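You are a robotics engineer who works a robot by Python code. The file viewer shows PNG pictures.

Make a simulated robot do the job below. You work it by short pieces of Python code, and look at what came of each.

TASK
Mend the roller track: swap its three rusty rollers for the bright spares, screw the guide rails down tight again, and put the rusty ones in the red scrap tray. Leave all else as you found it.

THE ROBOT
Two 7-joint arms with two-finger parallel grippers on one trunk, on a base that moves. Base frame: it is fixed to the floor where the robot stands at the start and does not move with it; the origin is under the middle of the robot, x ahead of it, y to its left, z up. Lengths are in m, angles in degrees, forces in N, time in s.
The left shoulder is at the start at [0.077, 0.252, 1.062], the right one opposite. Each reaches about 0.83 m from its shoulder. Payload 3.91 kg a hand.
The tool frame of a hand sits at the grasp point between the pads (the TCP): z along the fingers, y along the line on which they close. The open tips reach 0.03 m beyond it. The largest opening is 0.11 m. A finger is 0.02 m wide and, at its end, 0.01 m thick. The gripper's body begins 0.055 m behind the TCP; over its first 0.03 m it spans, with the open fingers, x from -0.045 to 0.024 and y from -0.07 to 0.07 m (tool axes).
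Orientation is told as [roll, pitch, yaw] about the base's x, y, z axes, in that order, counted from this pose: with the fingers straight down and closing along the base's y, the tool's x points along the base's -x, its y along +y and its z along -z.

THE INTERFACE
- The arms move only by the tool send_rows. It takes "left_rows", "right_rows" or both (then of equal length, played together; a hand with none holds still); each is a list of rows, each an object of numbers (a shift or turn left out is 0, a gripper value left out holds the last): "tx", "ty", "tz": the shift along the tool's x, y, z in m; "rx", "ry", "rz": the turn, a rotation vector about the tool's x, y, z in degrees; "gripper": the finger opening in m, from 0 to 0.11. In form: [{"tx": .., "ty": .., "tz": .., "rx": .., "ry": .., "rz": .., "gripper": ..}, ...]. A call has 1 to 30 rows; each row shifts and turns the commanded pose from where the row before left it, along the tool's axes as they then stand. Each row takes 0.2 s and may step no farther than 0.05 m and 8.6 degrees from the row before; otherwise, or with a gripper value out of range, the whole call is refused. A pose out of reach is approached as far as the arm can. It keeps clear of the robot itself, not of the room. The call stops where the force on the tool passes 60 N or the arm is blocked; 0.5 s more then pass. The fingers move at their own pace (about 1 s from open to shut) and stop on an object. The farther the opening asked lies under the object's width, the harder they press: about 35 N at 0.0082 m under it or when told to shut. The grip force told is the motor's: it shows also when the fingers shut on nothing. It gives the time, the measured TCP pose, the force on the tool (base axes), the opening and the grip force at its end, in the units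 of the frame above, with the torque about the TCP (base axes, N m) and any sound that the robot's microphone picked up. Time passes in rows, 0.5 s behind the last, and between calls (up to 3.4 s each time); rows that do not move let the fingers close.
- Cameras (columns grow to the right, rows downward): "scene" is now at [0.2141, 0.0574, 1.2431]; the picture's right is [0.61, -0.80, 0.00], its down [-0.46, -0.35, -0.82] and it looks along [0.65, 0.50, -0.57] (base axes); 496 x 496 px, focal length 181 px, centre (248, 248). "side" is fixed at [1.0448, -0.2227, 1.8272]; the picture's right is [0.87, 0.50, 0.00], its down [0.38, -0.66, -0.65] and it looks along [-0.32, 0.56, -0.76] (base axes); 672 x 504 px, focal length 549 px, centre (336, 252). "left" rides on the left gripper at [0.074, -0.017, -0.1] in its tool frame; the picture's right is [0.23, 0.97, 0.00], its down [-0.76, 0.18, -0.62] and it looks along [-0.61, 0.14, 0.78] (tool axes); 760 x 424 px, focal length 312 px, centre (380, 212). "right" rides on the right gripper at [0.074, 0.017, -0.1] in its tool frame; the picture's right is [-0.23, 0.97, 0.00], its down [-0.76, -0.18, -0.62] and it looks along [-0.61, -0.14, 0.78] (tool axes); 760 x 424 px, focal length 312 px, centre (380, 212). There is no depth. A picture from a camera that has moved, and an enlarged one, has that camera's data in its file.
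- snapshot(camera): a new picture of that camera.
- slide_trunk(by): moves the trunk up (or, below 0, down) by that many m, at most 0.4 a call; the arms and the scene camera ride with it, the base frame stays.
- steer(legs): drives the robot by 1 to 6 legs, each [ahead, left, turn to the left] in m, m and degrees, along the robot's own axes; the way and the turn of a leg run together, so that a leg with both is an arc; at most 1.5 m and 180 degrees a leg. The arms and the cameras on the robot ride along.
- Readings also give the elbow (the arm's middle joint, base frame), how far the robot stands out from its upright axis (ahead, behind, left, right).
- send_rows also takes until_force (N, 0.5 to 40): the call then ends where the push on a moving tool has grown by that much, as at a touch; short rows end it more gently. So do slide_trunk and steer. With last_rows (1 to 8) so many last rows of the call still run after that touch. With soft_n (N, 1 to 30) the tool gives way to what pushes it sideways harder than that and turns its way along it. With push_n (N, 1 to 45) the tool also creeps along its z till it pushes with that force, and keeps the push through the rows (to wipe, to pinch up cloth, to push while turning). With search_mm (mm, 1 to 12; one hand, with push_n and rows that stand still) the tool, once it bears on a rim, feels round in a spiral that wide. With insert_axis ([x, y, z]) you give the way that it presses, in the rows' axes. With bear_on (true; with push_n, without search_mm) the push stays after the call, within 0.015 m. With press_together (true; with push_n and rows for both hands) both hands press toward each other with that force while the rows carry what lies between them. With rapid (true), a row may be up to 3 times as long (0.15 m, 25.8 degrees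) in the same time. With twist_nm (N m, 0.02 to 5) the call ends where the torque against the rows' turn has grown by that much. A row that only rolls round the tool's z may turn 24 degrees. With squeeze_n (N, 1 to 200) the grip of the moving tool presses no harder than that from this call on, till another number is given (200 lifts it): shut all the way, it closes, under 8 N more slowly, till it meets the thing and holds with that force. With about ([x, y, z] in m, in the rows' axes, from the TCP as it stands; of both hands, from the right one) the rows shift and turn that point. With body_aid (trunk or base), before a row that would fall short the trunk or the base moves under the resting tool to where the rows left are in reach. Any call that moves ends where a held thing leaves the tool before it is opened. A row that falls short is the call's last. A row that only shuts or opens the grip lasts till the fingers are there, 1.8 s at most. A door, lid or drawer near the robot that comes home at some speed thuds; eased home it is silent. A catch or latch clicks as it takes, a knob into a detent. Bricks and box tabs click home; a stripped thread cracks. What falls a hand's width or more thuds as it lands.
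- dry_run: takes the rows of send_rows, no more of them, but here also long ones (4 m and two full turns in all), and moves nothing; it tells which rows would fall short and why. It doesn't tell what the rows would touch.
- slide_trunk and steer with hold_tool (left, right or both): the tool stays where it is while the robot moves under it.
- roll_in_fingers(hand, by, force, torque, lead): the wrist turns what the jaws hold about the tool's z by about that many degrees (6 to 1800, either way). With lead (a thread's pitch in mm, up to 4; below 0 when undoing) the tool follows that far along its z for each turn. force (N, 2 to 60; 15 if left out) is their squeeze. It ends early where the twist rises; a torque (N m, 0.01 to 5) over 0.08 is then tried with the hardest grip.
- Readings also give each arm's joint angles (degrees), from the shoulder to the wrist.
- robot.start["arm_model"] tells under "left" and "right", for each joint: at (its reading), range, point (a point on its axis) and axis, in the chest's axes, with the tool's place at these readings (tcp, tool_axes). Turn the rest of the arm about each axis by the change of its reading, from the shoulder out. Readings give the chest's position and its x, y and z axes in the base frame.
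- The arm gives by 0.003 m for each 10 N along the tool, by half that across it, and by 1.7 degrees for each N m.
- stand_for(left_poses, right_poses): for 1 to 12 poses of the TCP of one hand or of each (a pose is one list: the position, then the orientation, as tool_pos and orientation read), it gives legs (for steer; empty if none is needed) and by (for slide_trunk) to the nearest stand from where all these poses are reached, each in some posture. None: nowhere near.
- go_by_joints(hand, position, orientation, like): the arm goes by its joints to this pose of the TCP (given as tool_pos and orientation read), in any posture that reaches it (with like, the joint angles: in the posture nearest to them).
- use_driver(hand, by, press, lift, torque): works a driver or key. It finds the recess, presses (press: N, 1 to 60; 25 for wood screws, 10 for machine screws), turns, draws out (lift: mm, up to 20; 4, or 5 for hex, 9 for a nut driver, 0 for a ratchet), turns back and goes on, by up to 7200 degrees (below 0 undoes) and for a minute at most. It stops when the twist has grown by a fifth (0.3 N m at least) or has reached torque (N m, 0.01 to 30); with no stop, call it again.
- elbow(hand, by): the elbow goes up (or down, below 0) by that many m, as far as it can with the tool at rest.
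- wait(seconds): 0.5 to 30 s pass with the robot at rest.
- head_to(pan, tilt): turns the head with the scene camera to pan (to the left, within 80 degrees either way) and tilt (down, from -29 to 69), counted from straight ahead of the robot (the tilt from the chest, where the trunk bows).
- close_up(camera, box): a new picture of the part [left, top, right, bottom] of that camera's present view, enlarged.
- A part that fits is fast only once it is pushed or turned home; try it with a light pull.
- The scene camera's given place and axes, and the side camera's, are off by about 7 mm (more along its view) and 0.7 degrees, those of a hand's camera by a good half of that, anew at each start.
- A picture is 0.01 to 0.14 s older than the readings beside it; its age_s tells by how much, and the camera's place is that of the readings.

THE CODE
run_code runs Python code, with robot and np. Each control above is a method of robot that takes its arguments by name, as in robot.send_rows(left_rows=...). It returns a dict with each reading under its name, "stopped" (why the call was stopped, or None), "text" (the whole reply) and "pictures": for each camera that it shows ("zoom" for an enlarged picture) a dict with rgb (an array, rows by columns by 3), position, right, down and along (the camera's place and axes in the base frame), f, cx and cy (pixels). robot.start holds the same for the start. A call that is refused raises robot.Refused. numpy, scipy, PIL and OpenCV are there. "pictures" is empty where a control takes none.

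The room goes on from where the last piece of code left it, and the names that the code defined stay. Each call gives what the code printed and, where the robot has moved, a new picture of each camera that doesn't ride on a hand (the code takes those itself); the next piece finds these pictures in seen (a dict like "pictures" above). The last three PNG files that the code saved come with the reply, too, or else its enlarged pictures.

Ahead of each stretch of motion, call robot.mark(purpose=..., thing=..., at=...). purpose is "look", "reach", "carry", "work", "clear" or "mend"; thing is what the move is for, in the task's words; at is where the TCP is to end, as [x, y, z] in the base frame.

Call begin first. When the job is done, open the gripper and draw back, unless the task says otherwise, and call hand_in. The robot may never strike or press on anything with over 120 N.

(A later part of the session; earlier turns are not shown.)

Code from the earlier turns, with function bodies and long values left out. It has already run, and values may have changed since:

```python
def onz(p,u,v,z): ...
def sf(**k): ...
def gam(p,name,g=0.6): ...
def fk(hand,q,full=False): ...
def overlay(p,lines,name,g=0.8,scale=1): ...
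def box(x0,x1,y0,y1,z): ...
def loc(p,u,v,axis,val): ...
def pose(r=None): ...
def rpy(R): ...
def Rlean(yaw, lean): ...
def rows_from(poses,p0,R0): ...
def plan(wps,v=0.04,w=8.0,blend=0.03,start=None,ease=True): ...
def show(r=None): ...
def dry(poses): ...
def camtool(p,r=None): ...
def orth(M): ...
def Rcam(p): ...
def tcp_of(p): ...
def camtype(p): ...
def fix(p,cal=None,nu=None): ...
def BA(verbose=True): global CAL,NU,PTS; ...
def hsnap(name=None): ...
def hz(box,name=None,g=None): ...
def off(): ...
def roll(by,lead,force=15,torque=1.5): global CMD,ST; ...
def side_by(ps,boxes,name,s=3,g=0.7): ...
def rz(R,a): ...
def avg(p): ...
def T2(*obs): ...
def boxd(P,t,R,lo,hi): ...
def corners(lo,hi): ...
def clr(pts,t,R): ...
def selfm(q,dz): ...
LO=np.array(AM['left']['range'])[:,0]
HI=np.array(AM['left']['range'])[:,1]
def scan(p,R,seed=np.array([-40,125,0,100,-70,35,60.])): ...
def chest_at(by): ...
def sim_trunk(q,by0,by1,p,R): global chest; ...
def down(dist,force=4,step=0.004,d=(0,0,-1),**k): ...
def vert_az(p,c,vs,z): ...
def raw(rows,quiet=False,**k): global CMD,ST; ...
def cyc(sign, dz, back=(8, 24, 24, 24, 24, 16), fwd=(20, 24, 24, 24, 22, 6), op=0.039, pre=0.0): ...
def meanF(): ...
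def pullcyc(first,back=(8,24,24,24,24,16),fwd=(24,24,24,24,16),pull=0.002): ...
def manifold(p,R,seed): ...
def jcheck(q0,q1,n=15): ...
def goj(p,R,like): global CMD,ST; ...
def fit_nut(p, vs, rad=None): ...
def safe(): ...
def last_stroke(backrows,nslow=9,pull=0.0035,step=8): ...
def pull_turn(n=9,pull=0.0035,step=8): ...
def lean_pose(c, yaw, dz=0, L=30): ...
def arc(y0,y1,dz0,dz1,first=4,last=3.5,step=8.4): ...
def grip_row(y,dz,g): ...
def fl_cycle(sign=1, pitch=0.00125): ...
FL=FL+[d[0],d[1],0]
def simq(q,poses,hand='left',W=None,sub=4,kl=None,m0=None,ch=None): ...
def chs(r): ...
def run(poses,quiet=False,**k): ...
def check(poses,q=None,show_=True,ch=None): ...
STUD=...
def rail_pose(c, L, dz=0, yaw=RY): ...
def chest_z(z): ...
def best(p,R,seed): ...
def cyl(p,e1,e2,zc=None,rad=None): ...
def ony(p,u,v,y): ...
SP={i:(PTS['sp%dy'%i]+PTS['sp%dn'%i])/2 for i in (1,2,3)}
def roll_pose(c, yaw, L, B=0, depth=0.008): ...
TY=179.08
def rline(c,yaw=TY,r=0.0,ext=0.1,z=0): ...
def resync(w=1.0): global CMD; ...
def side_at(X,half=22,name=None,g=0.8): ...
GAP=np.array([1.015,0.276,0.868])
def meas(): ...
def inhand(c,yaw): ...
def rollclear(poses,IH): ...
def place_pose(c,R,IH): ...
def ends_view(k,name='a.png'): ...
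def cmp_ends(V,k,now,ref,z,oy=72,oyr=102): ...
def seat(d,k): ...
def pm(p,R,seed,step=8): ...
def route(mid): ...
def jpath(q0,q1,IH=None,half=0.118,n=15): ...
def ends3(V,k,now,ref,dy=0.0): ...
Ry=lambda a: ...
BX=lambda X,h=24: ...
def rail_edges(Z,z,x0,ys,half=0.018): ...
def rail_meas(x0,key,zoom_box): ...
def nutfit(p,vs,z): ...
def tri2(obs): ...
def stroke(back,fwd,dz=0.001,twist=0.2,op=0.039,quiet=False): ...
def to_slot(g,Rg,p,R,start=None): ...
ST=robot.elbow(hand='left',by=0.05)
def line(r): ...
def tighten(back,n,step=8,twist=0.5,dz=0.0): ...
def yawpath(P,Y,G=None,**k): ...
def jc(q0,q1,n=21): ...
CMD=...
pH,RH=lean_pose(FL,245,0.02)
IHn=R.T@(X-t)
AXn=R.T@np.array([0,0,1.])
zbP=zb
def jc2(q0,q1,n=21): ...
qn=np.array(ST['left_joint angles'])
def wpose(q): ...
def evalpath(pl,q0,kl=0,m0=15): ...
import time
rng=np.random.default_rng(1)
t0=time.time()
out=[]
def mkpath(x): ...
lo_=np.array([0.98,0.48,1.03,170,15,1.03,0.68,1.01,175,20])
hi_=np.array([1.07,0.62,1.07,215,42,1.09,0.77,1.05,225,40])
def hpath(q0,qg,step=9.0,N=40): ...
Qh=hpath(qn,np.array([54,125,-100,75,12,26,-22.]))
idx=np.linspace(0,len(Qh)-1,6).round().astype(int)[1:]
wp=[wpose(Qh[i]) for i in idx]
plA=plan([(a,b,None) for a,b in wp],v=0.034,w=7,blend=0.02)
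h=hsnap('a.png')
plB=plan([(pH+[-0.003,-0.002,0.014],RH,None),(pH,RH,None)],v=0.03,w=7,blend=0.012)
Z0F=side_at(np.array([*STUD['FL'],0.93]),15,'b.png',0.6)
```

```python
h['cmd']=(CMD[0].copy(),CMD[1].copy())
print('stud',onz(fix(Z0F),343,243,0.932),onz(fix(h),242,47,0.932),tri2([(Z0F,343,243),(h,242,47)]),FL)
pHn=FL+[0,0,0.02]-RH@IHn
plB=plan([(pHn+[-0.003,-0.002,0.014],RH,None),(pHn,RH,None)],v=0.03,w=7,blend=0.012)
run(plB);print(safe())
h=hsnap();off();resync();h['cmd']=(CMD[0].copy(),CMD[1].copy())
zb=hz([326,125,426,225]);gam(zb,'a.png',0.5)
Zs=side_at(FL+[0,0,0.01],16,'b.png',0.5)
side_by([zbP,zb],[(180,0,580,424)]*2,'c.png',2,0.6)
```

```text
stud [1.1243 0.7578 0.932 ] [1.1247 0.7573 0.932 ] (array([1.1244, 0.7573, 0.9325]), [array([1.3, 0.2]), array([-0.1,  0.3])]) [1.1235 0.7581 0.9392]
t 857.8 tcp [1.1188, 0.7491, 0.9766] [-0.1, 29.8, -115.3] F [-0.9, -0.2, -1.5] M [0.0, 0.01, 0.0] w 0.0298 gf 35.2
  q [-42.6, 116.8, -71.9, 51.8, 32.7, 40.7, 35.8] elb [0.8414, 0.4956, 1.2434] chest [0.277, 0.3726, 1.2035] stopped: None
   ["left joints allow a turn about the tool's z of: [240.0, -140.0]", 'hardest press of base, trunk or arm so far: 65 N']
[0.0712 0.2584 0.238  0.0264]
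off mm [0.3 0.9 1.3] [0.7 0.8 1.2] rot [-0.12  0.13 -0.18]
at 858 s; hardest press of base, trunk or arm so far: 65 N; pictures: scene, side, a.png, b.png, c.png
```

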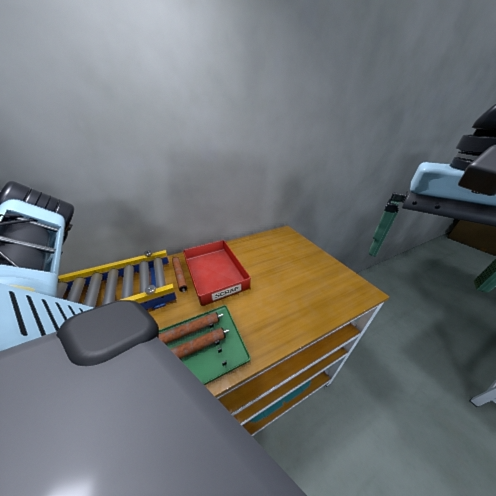

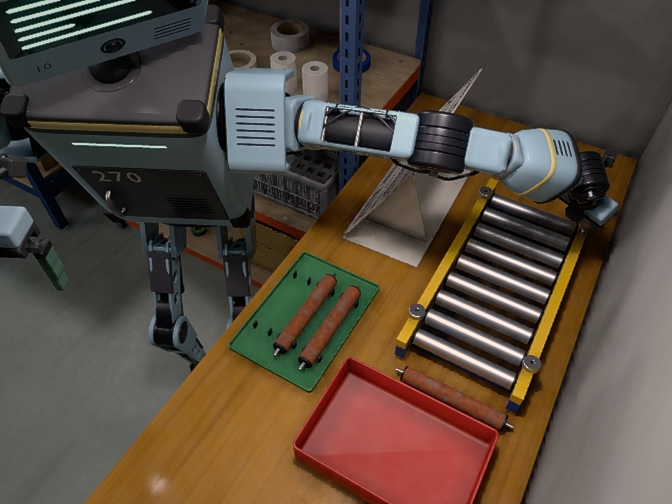

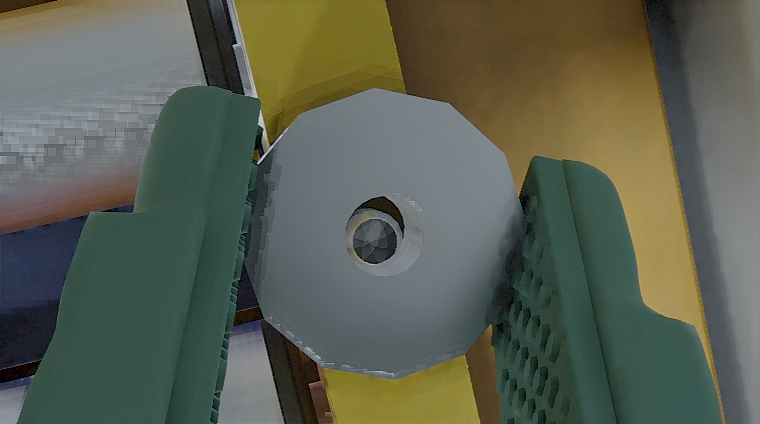

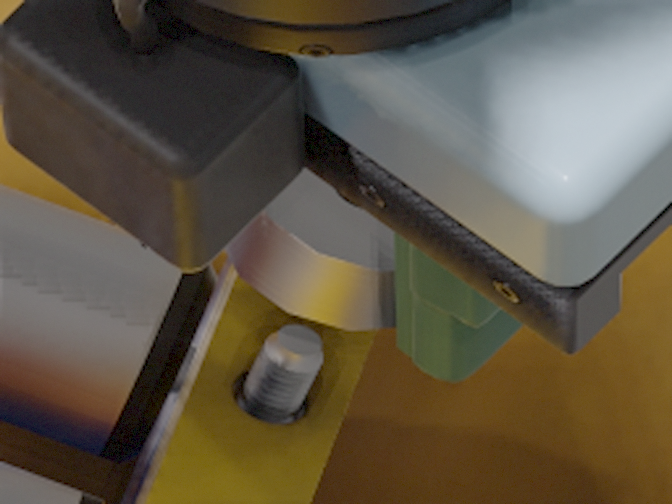

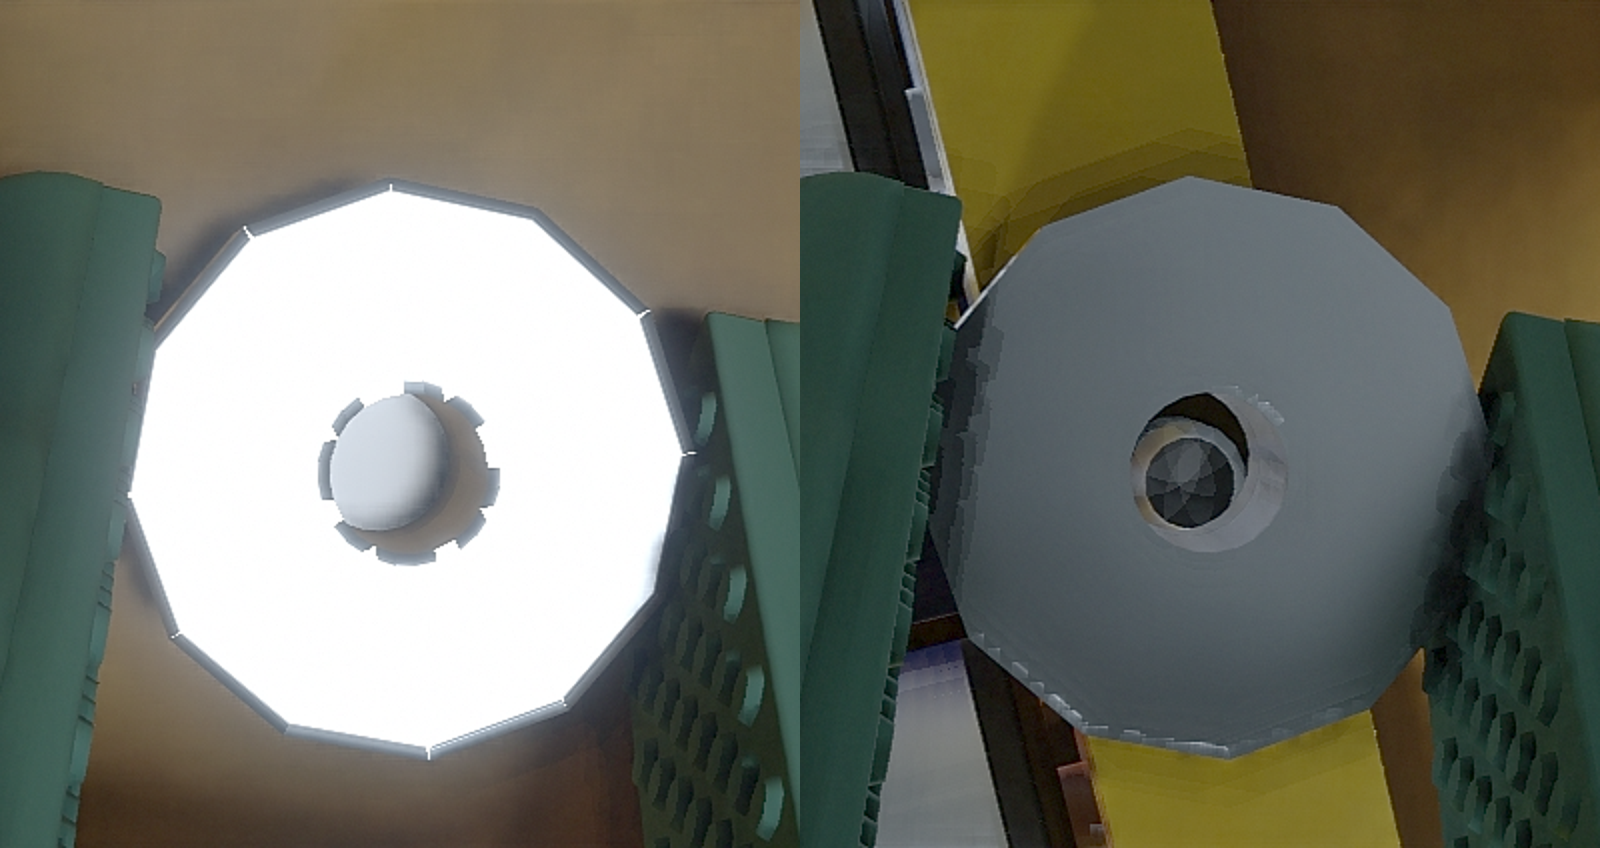

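```python
p,R=CMD;cn=p+R@IHn
Xs=onz(fix(zb),375,241,0.932);Xn=onz(fix(zb),385,235,cn[2]);Xb=onz(fix(zb),374.5,231,cn[2]-0.017);print(Xs,Xn,Xb,cn,R@AXn)
d=Xs-(Xn+Xb)/2;d[2]=0;print(d)
p=p+0.85*d
ps=[(p+[0,0,-z],R,None) for z in [0.002,0.005,0.008,0.010,0.012,0.014,0.016,0.018]]
run(ps,until_force=4.5)
h=hsnap();off();t,R=meas();print(t+R@IHn)
zb1=hz([326,125,426,225]);gam(zb1,'a.png',0.5)
Zs=side_at(FL+[0,0,0.0],16,'b.png',0.5)
```

```text
[1.125 0.757 0.932] [1.124  0.7596 0.9604] [1.1243 0.7591 0.9434] [1.124  0.7589 0.9604] [ 0.0071 -0.0012  1.    ]
[ 0.0008 -0.0024  0.    ]
t 859.7 tcp [1.12, 0.7458, 0.9581] [-0.1, 29.9, -115.3] F [-0.7, 1.9, -1.3] M [0.01, 0.02, 0.05] w 0.0285 gf 35.2
  q [-45.8, 116.0, -67.9, 51.1, 31.5, 39.3, 37.5] elb [0.8457, 0.4927, 1.2342] chest [0.277, 0.3729, 1.2035] stopped: None
   ["left joints allow a turn about the tool's z of: [240.0, -140.0]", 'hardest press of base, trunk or arm so far: 65 N']
off mm [ 0.3 -1.2 -0.5] [-1.6 -0.6  0.7] rot [ 0.29 -0.08  0.07]
[1.1241 0.756  0.9426]
at 860 s; hardest press of base, trunk or arm so far: 65 N; pictures: scene, side, a.png, b.png
```

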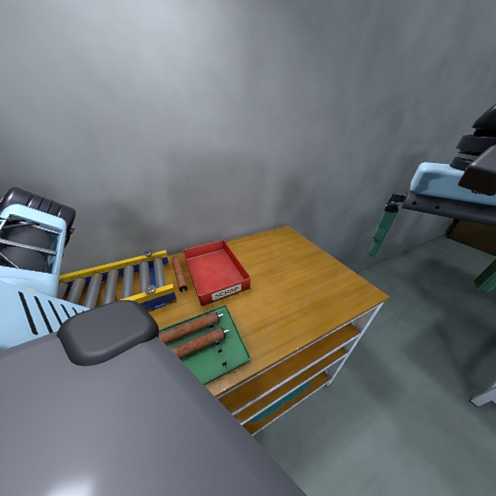

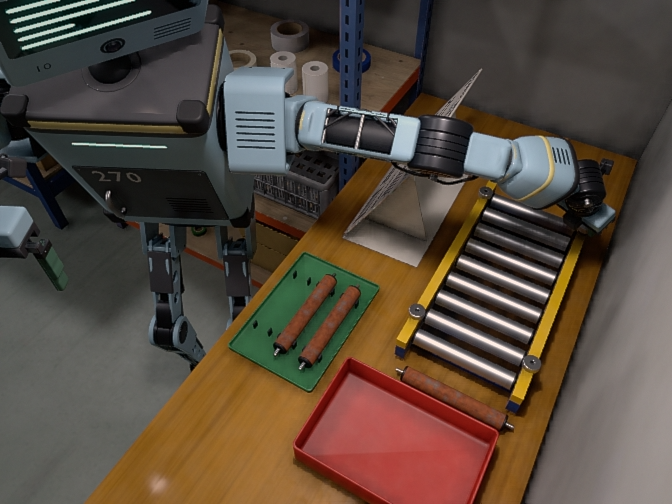

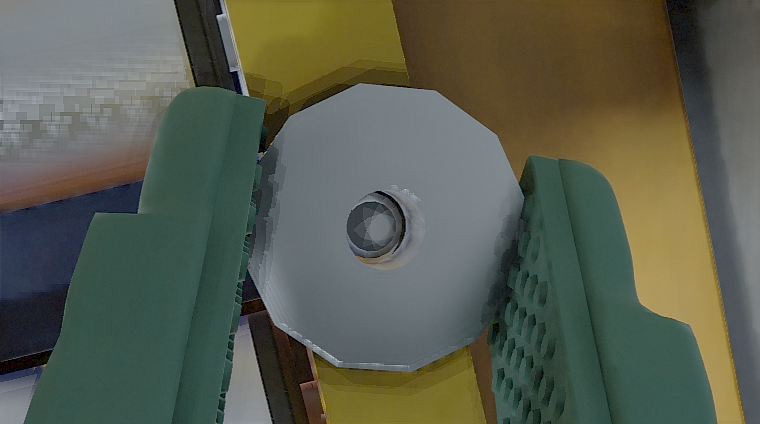

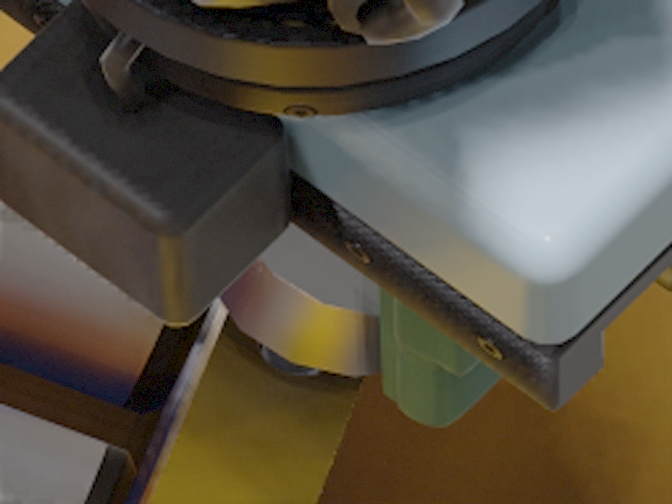

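```python
p,R=CMD
run([(p+[0,0.0003,-z],R,None) for z in (0.001,0.002,0.003,0.004)],until_force=4)
h=hsnap();off();resync();h['cmd']=(CMD[0].copy(),CMD[1].copy())
zb1=hz([326,125,426,225]);gam(zb1,'a.png',0.5)
p,R=CMD;print(p+R@IHn)
```

```text
t 860.8 tcp [1.12, 0.7459, 0.9581] [-0.1, 30.0, -115.3] F [-0.2, -0.2, 0.1] M [0.07, -0.02, 0.02] w 0.0287 gf 34.5
  q [-45.7, 115.9, -67.9, 51.0, 31.5, 39.4, 37.5] elb [0.8433, 0.4959, 1.2371] chest [0.2769, 0.3727, 1.2035] stopped: stopped in row 3 (left hand): the force on the tool changed by as much as was asked; the commanded pose now lies on the row's line, as far along as the tool got
   ["left joints allow a turn about the tool's z of: [240.0, -140.0]", 'hardest press of base, trunk or arm so far: 65 N', "stopped in row 3 (left hand): the force on the tool changed by as much as was asked; the commanded pose now lies on the row's line, as far along as the tool got"]
off mm [0. 0. 0.] [-1.9  0.6  1.1] rot [0.05 0.02 0.07]
[1.1241 0.7561 0.9426]
at 861 s; hardest press of base, trunk or arm so far: 65 N; pictures: scene, side, a.png
```

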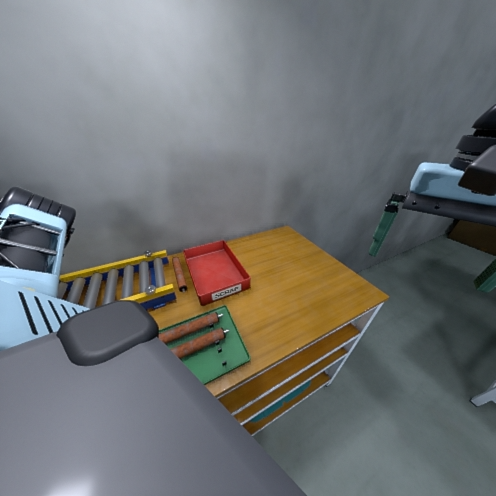

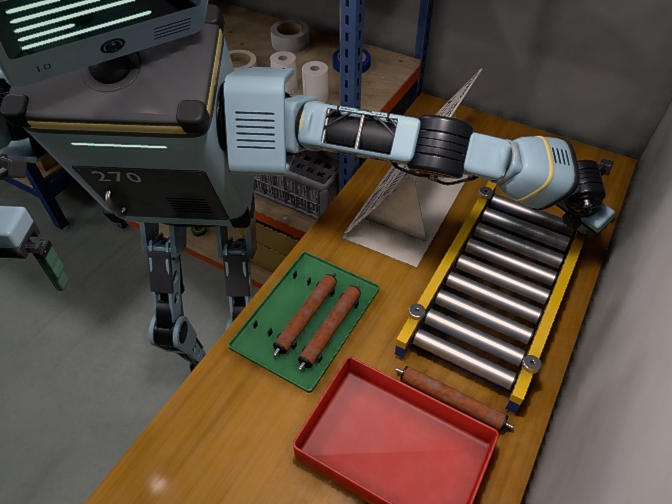

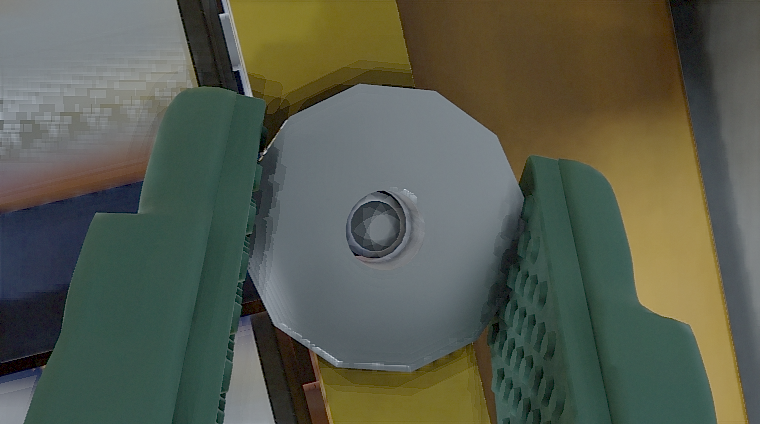

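```python
p,R=CMD
cc=onz(fix(zb1),386,228,0.9432);print(cc,onz(fix(zb1),377,227.5,0.932))
FL0=FL.copy()
robot.mark(purpose='work',thing='thumb nut on the far left stud',at=[float(a) for a in lean_pose(FL,155,0.002)[0]])
def about_arc(c,p,R,T,dz0,dz1,first=4,last=3.5,step=8.4):
    n=int(np.ceil((abs(T)-first-last)/step));a=np.cumsum([first]+[(abs(T)-first-last)/n]*n+[last])*np.sign(T)
    return [(c+rz(np.eye(3),k)@(p-c)+[0,0,dz0+(dz1-dz0)*k/a[-1]],rz(R,k),None) for k in a]
ps=[(p+[0,0,-0.0012],R,None)]+about_arc(cc,p,R,-89.5,-0.0012,-0.0016)
check(ps)
r=run(ps,quiet=True,twist_nm=0.4);line(r)
h=hsnap();off()
zb2=hz([326,125,426,225]);gam(zb2,'a.png',0.5)
Zs2=side_at(FL+[0,0,0.0],16,'b.png',0.5)
```

```text
[1.1243 0.7576 0.9432] [1.1243 0.7571 0.932 ]
n 13 clear [0.049 0.251 0.186 0.026] at [12  4 12  0] ens [0.049, 0.047, 0.054] err 0.0 q [  47.  105. -120.   42.   37.   50.  -79.] elb [0.791 0.643 1.242] margin J1 20
863.7 [1.1124, 0.7621, 0.958] [-0.1, 30.5, 155.2] F [1.4, 0.1, 4.1] Mz 0.03 w 0.0287 [  51.  106. -121.   42.   34.   49.  -78.] [0.048 0.25  0.183 0.034] 1.2036 
off mm [-0.5 -0.6  0.9] [ 0.9 -0.2  1.7] rot [-0.24 -0.53 -0.07]
at 864 s; hardest press of base, trunk or arm so far: 65 N; pictures: scene, side, a.png, b.png
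```

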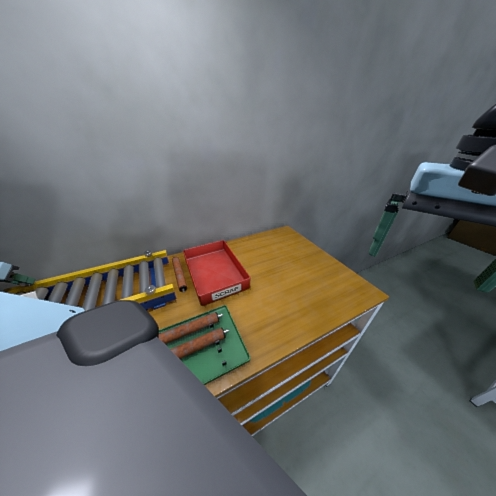

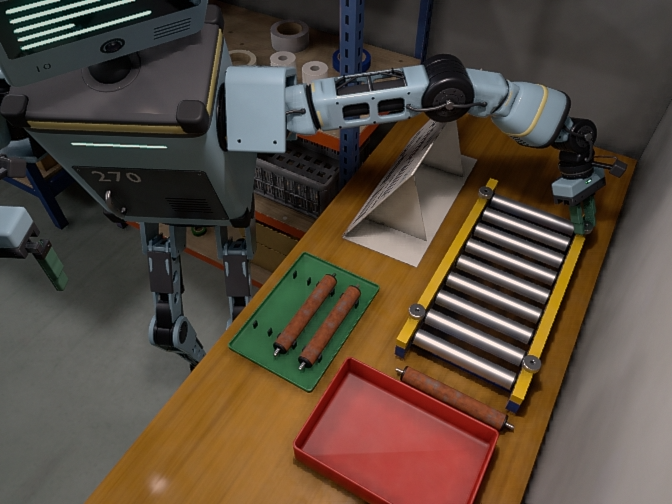

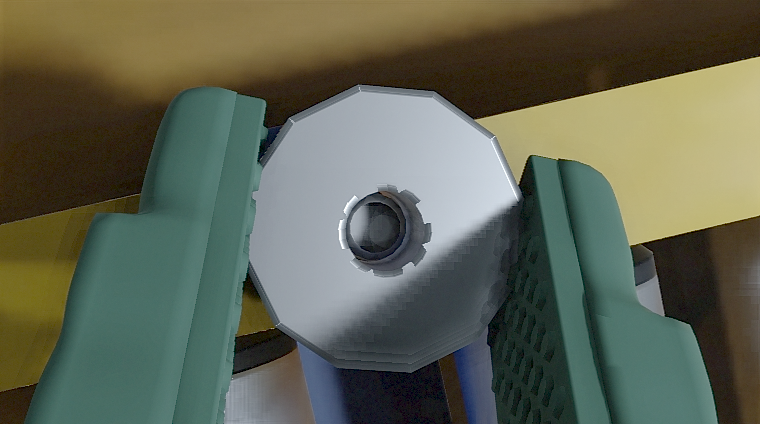

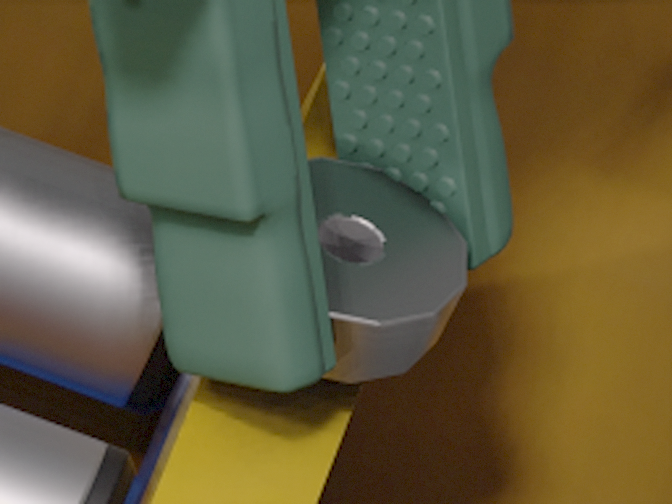

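```python
def nutz(Z,u,v): return ony(Z,u,v,0.7577)
print(nutz(Zs2,352,240))
FL=np.array([1.1240,0.7577,0.9392])
def tcycle(dz,press=0.0003,op=0.04):
    return grip_row(155,CZ[0],op)+arc(155,245,CZ[0],dz)+grip_row(245,dz,None)+grip_row(245,dz,0.0)+arc(245,155,dz,dz-press)
CZ=[CMD[0][2]-lean_pose(FL,155)[0][2]];print(CZ,CMD[0],lean_pose(FL,155,CZ[0])[0])
for i in range(2):
    dz=0.0032-0.0003*i;ps=tcycle(dz,0.0012)
    if i==0: ps[0]=(CMD[0],CMD[1],0.04)
    r=run(ps,quiet=True);CZ[0]=dz-0.0012;line(r)
    if r['stopped']: break
h=hsnap();off()
zb3=hz([326,125,426,225]);gam(zb3,'a.png',0.5)
Zs3=side_at(FL0+[0,0,0.0],16);side_by([Zs2,Zs3],[(150,80,550,480)]*2,'b.png',2,0.5)
```

```text
[1.1247 0.7577 0.9427]
[np.float64(0.0010917580795886117)] [1.1129 0.7627 0.9571] [1.1146 0.7621 0.9571]
871.1 [1.1141, 0.7613, 0.9574] [0.3, 30.2, 155.1] F [-1.3, 0.9, -0.8] Mz 0.0 w 0.0287 [  52.  105. -121.   41.   32.   50.  -77.] [0.048 0.252 0.185 0.031] 1.2017 
877.4 [1.1157, 0.7614, 0.9592] [-0.2, 30.6, 155.2] F [4.0, 1.3, 2.8] Mz 0.05 w 0.0287 [  53.  106. -120.   42.   30.   49.  -77.] [0.049 0.253 0.183 0.031] 1.2014 
off mm [ 1.1 -0.7  1.5] [-1.   0.1  1.4] rot [-0.   -0.56  0.33]
at 877 s; hardest press of base, trunk or arm so far: 65 N; pictures: scene, side, a.png, b.png
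```

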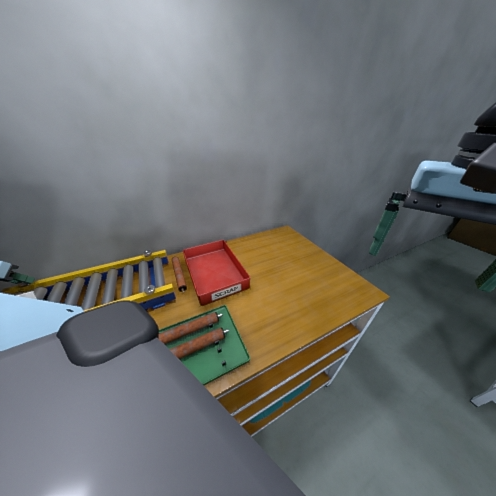

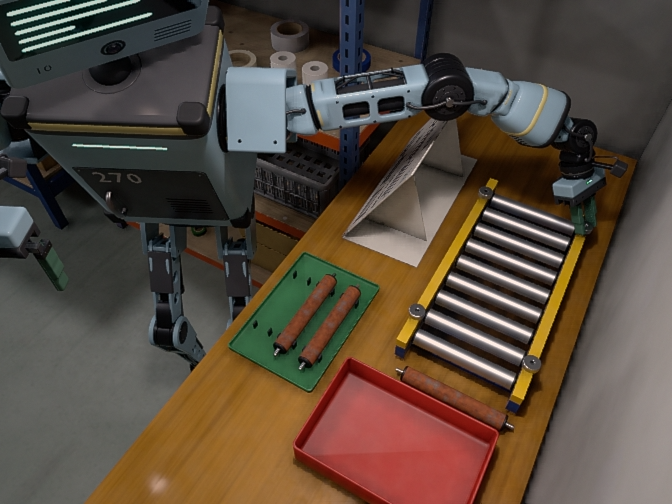

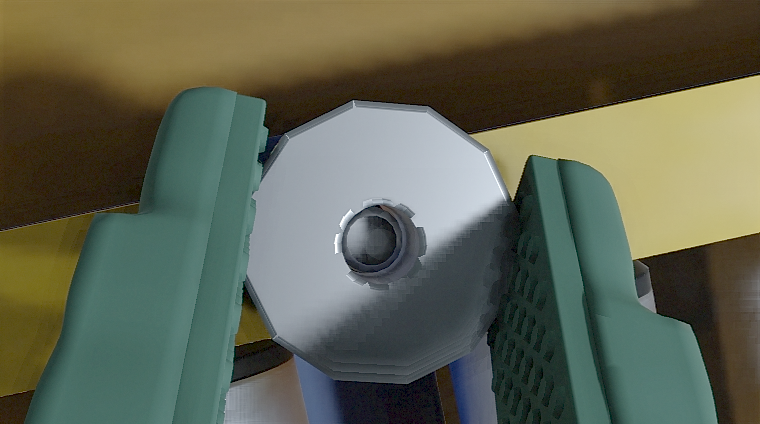

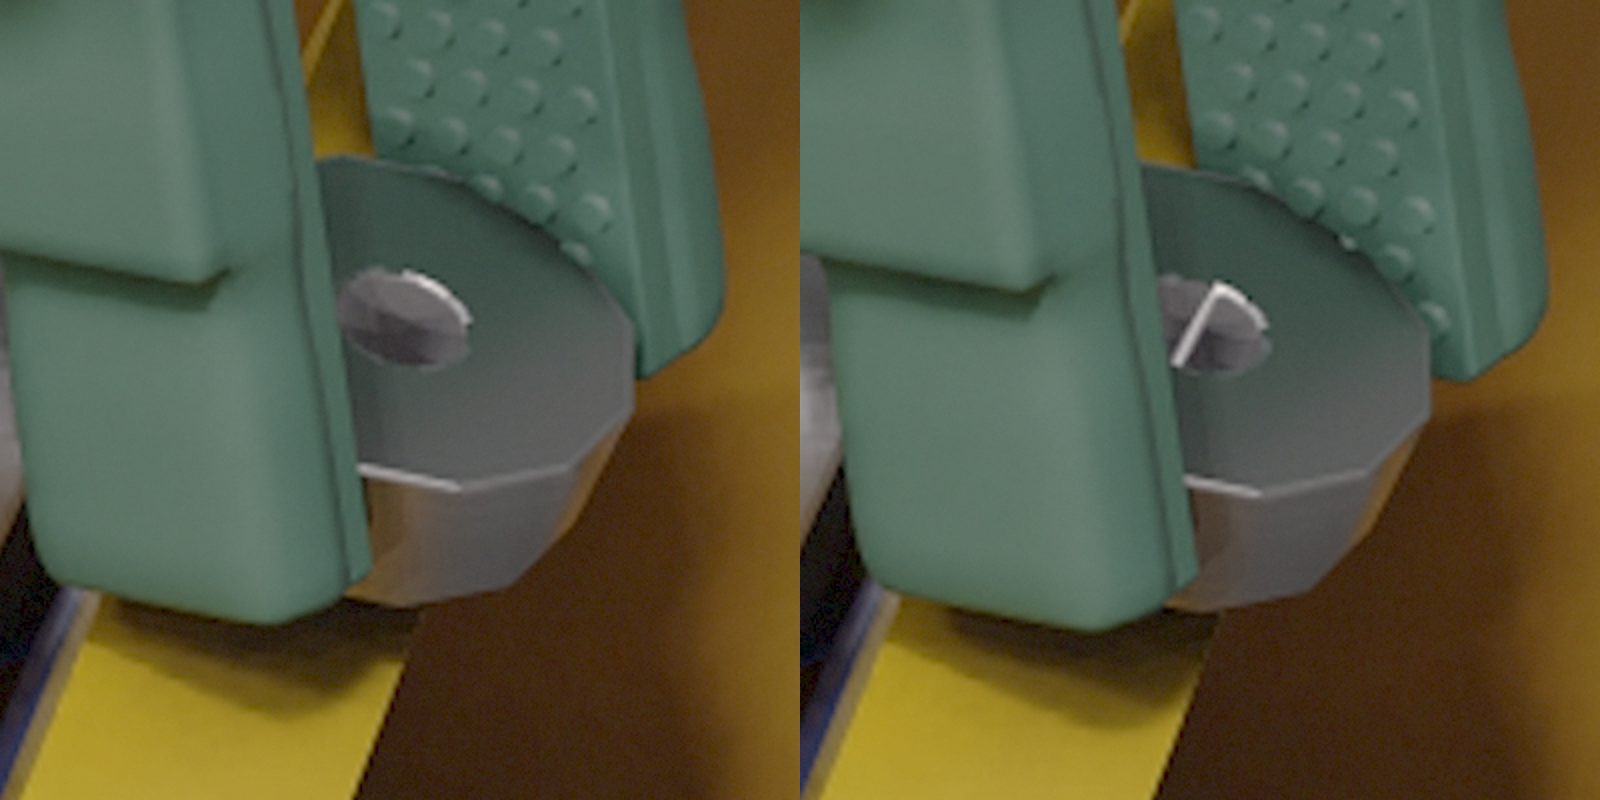

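```python
n=3;offs=[ST['left_tool_pos'][2]-CMD[0][2]]
while n<16:
    zt=0.9595-0.00028*(n-2)
    o=float(np.mean(offs[-3:]));dz=zt-o-0.956
    r=run(tcycle(dz,0.0003),quiet=True);CZ[0]=dz-0.0003;line(r);n+=1
    offs.append(r['left_tool_pos'][2]-CMD[0][2])
    s=safe()
    if r['stopped'] or s[0]<0.035 or abs(r['left_moment'][2])>0.25 or np.linalg.norm(r['left_ft_force'])>15: break
print(n)
h=hsnap();off()
zb3=hz([326,125,426,225]);gam(zb3,'a.png',0.5)
Zs4=side_at(FL0+[0,0,0.0],16);side_by([Zs3,Zs4],[(150,80,550,480)]*2,'b.png',2,0.5)
```

```text
884.1 [1.1138, 0.7617, 0.9566] [0.2, 30.2, 155.0] F [0.2, -0.4, 0.0] Mz 0.03 w 0.0287 [  54.  106. -122.   41.   30.   50.  -77.] [0.047 0.252 0.183 0.032] 1.2006 
890.5 [1.1137, 0.7617, 0.9563] [0.3, 30.3, 155.1] F [3.5, -0.1, 2.7] Mz 0.05 w 0.0287 [  53.  106. -121.   42.   31.   50.  -77.] [0.048 0.252 0.184 0.032] 1.202 
897.8 [1.1136, 0.7617, 0.9567] [-0.1, 30.3, 155.2] F [3.2, -0.7, 0.3] Mz 0.04 w 0.0287 [  55.  106. -121.   42.   28.   49.  -76.] [0.046 0.252 0.182 0.033] 1.201 
904.2 [1.1143, 0.7624, 0.9589] [0.1, 29.9, 154.9] F [-3.9, 0.4, 0.2] Mz 0.01 w 0.0287 [  54.  106. -122.   41.   29.   50.  -76.] [0.047 0.252 0.182 0.031] 1.2027 
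910.6 [1.1147, 0.7606, 0.9568] [0.2, 30.4, 155.3] F [5.4, -1.2, 3.6] Mz 0.03 w 0.0287 [  57.  106. -122.   41.   27.   49.  -75.] [0.047 0.253 0.182 0.031] 1.2026 
917.9 [1.1147, 0.7616, 0.9563] [0.3, 30.3, 155.0] F [1.4, -1.3, 0.0] Mz 0.04 w 0.0287 [  59.  106. -122.   41.   26.   49.  -75.] [0.046 0.253 0.18  0.031] 1.2023 
924.8 [1.1153, 0.7615, 0.9588] [0.3, 30.4, 155.0] F [2.7, 0.0, 2.8] Mz -0.04 w 0.0287 [  58.  106. -122.   41.   26.   49.  -75.] [0.045 0.253 0.18  0.031] 1.2009 
931.6 [1.1151, 0.7611, 0.9557] [0.2, 30.3, 155.2] F [3.7, -2.0, 2.6] Mz -0.01 w 0.0287 [  59.  106. -122.   41.   25.   49.  -75.] [0.044 0.254 0.181 0.031] 1.2007 
938.5 [1.1152, 0.7611, 0.9555] [0.2, 30.3, 155.0] F [1.8, -1.4, 2.0] Mz -0.03 w 0.0287 [  61.  106. -123.   40.   24.   49.  -74.] [0.044 0.254 0.179 0.031] 1.2014 
945.1 [1.1153, 0.7611, 0.9561] [0.2, 30.4, 154.9] F [0.7, -3.1, 2.0] Mz -0.01 w 0.0287 [  59.  106. -123.   40.   26.   50.  -75.] [0.044 0.254 0.181 0.031] 1.2 
951.5 [1.1151, 0.7611, 0.9559] [0.1, 30.3, 154.9] F [1.0, -3.6, 0.2] Mz 0.02 w 0.0287 [  59.  106. -122.   41.   25.   49.  -75.] [0.044 0.254 0.181 0.031] 1.1996 
957.9 [1.1156, 0.762, 0.9535] [0.3, 30.3, 155.2] F [1.0, -3.9, 1.6] Mz 0.0 w 0.0287 [  62.  107. -123.   41.   22.   49.  -73.] [0.042 0.255 0.179 0.03 ] 1.1997 
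964.6 [1.1157, 0.7617, 0.9565] [0.2, 30.4, 155.4] F [4.5, -1.4, 1.1] Mz 0.07 w 0.0287 [  61.  107. -122.   41.   22.   48.  -74.] [0.043 0.254 0.178 0.03 ] 1.2001 
16
off mm [ 1.1 -0.4 -2.9] [ 0.5 -1.4 -3.3] rot [-0.4  -0.4   0.23]
at 965 s; hardest press of base, trunk or arm so far: 65 N; pictures: scene, side, a.png, b.png
```

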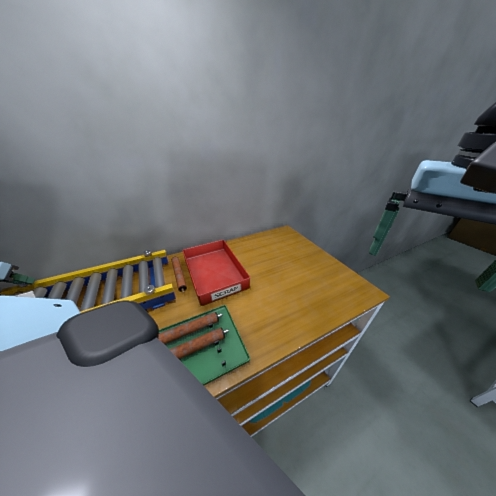

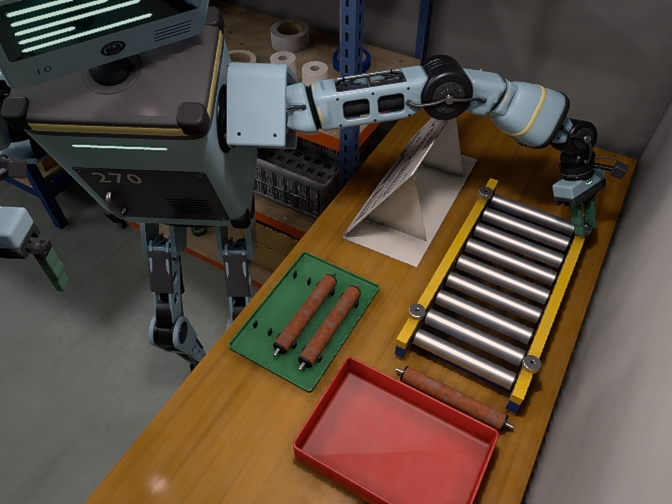

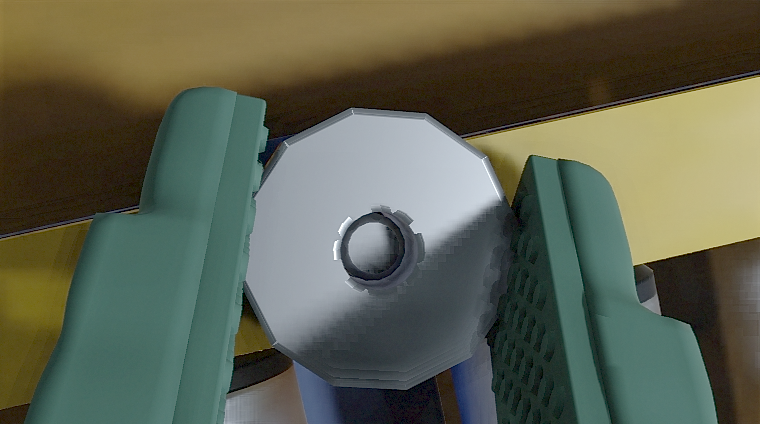

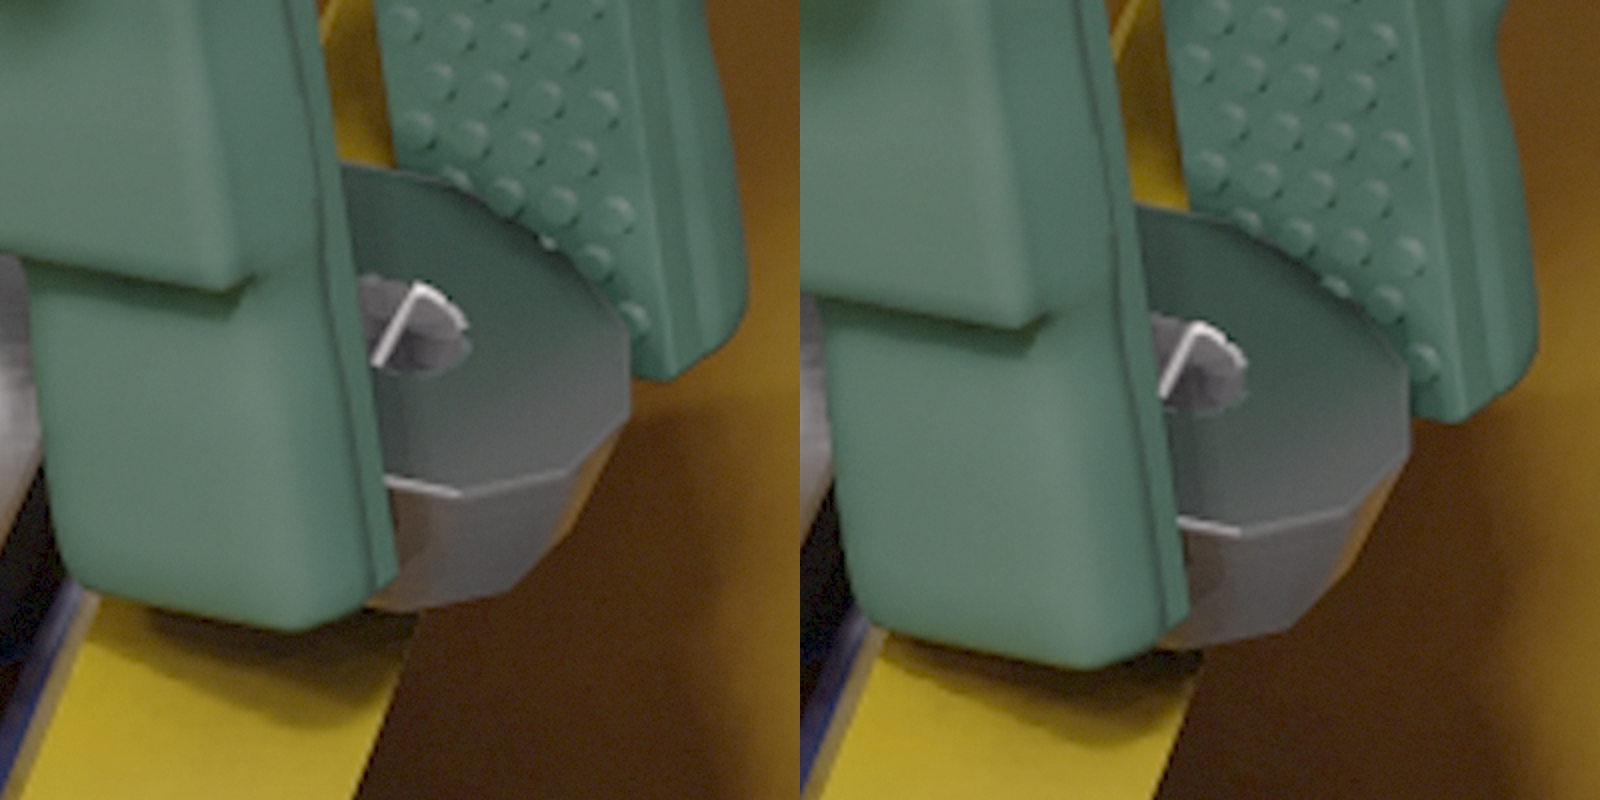

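```python
def tight_fl(y_hi,dz,step=8.4,twist=0.5):
    yc=rpy(CMD[1])[2]%360
    run([(CMD[0],CMD[1],0.04)]+arc(yc,y_hi,CZ[0],dz),quiet=True)
    r=run(grip_row(y_hi,dz,0.0)+arc(y_hi,155,dz,dz-0.0002,step=step),quiet=True,twist_nm=twist);CZ[0]=dz-0.0002;line(r)
    print('turned',y_hi-r['left_orientation'][2]%360,'M',r['left_moment']);return r
dz=CZ[0]-0.0004
r=tight_fl(245,dz)
if not r['stopped']: r=tight_fl(245,CZ[0],step=6)
h=hsnap();off()
zb4=hz([326,125,426,225]);gam(zb4,'a.png',0.5)
```

```text
971.8 [1.1152, 0.7612, 0.9548] [0.2, 30.6, 155.8] F [1.8, -3.7, 2.4] Mz 0.36 w 0.0288 [  61.  106. -123.   41.   23.   48.  -74.] [0.042 0.254 0.179 0.031] 1.2003 
turned 89.19999999999999 M [0.13, -0.01, 0.36]
978.1 [1.1181, 0.7504, 0.9536] [0.1, 30.3, -135.2] F [-0.2, -1.0, 0.8] Mz -0.27 w 0.0289 [-16. 114. -75.  60.  19.  24.  16.] [0.084 0.255 0.231 0.032] 1.2003 stopped in row 6 (left hand): the torque grew by the amount asked; the
turned 20.19999999999999 M [0.06, -0.02, -0.27]
off mm [0. 0. 0.] [-1.5  0.9  0.4] rot [ 0.11 -0.01  0.04]
at 978 s; hardest press of base, trunk or arm so far: 65 N; pictures: scene, side, a.png
```

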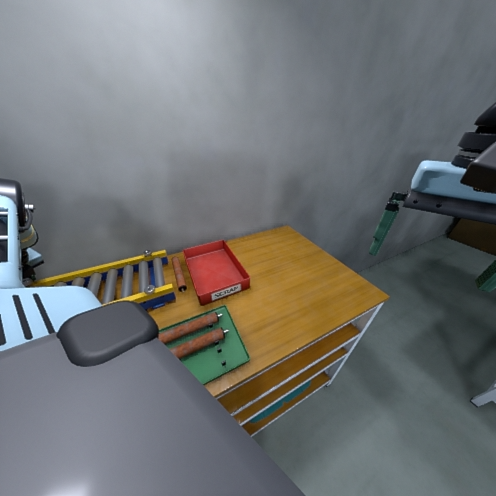

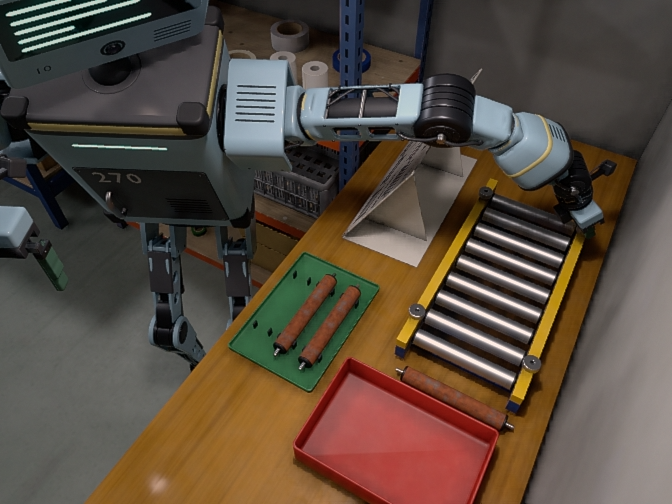

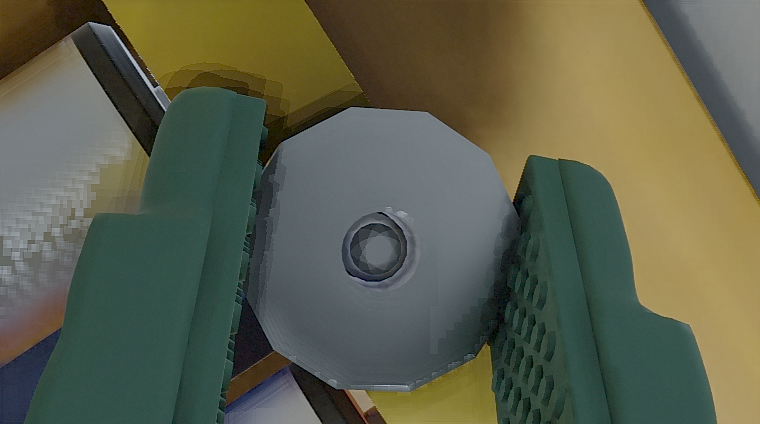

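```python
resync();h['cmd']=(CMD[0].copy(),CMD[1].copy());zb4['cmd']=h['cmd']
p,R=CMD;cc=onz(fix(zb4),383,249,0.938);print(cc)
ps=about_arc(cc,p,R,-22,0,0,first=3,last=3,step=3.2);ps+=[ps[-1]]
r=run(ps,quiet=True);line(r)
h=hsnap();off()
zb5=hz([326,125,426,225]);side_by([zb4,zb5],[(180,0,580,424)]*2,'a.png',2,0.5)
```

```text
[1.1247 0.758  0.938 ]
979.8 [1.1167, 0.7527, 0.9539] [0.3, 30.4, -155.4] F [3.0, -2.7, 0.3] Mz 0.51 w 0.0289 [ 13. 113. -89.  63.  18.  20. -14.] [0.076 0.257 0.213 0.04 ] 1.2003 
off mm [ 1.5 -1.4  0.1] [ 0.7 -0.6  0.1] rot [-0.06 -0.24  1.69]
at 980 s; hardest press of base, trunk or arm so far: 65 N; pictures: scene, side, a.png
```

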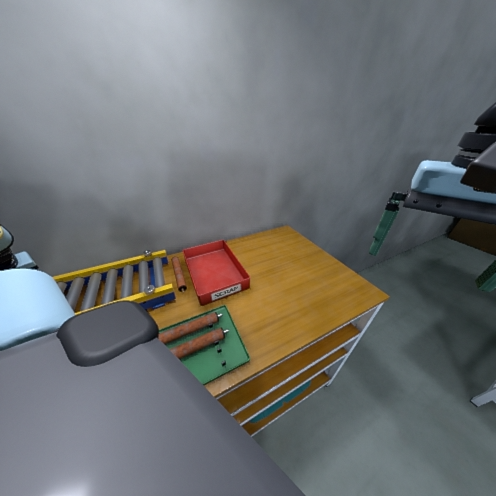

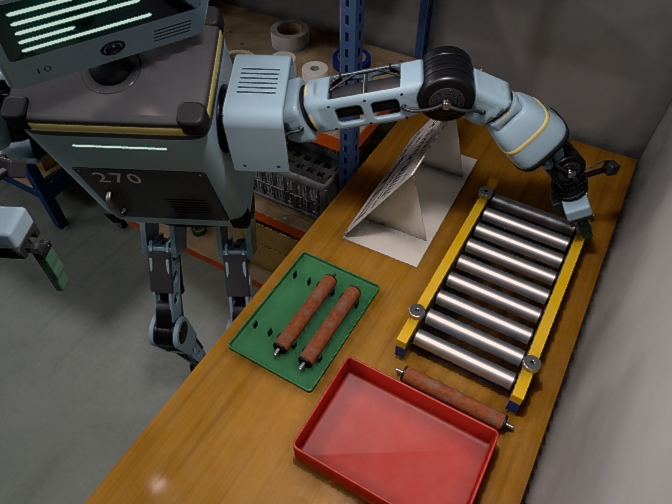

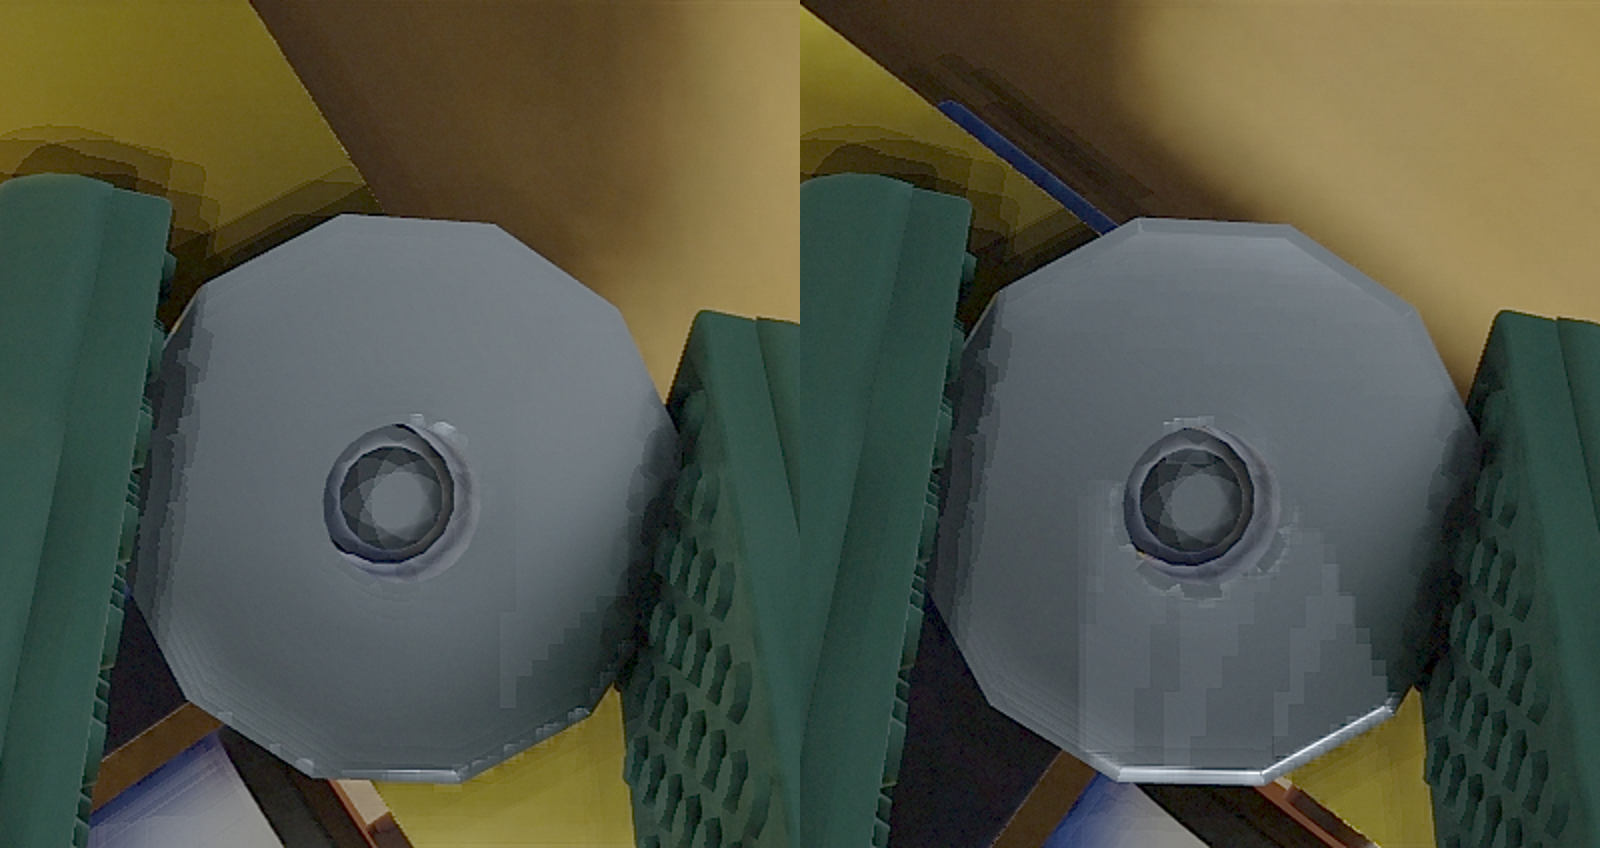

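```python
Zg=side_at(np.array([1.015,0.276,0.868]),52)
overlay(fix(Zg),[(rline(np.array([1.015,0.276,0.866]),TY,ext=0.1175),'lime')],'a.png',0.7,scale=2)
Zc=side_at(np.array([0.708,0.302,0.87]),56)
overlay(fix(Zc),[(rline(np.array([*SP[k][:2],0.8712]),89,ext=0.1175),'lime') for k in (2,3)],'b.png',0.7,scale=2)
print(GAP)
```

```text
[1.015 0.276 0.868]
at 980 s; hardest press of base, trunk or arm so far: 65 N; pictures: a.png, b.png
```

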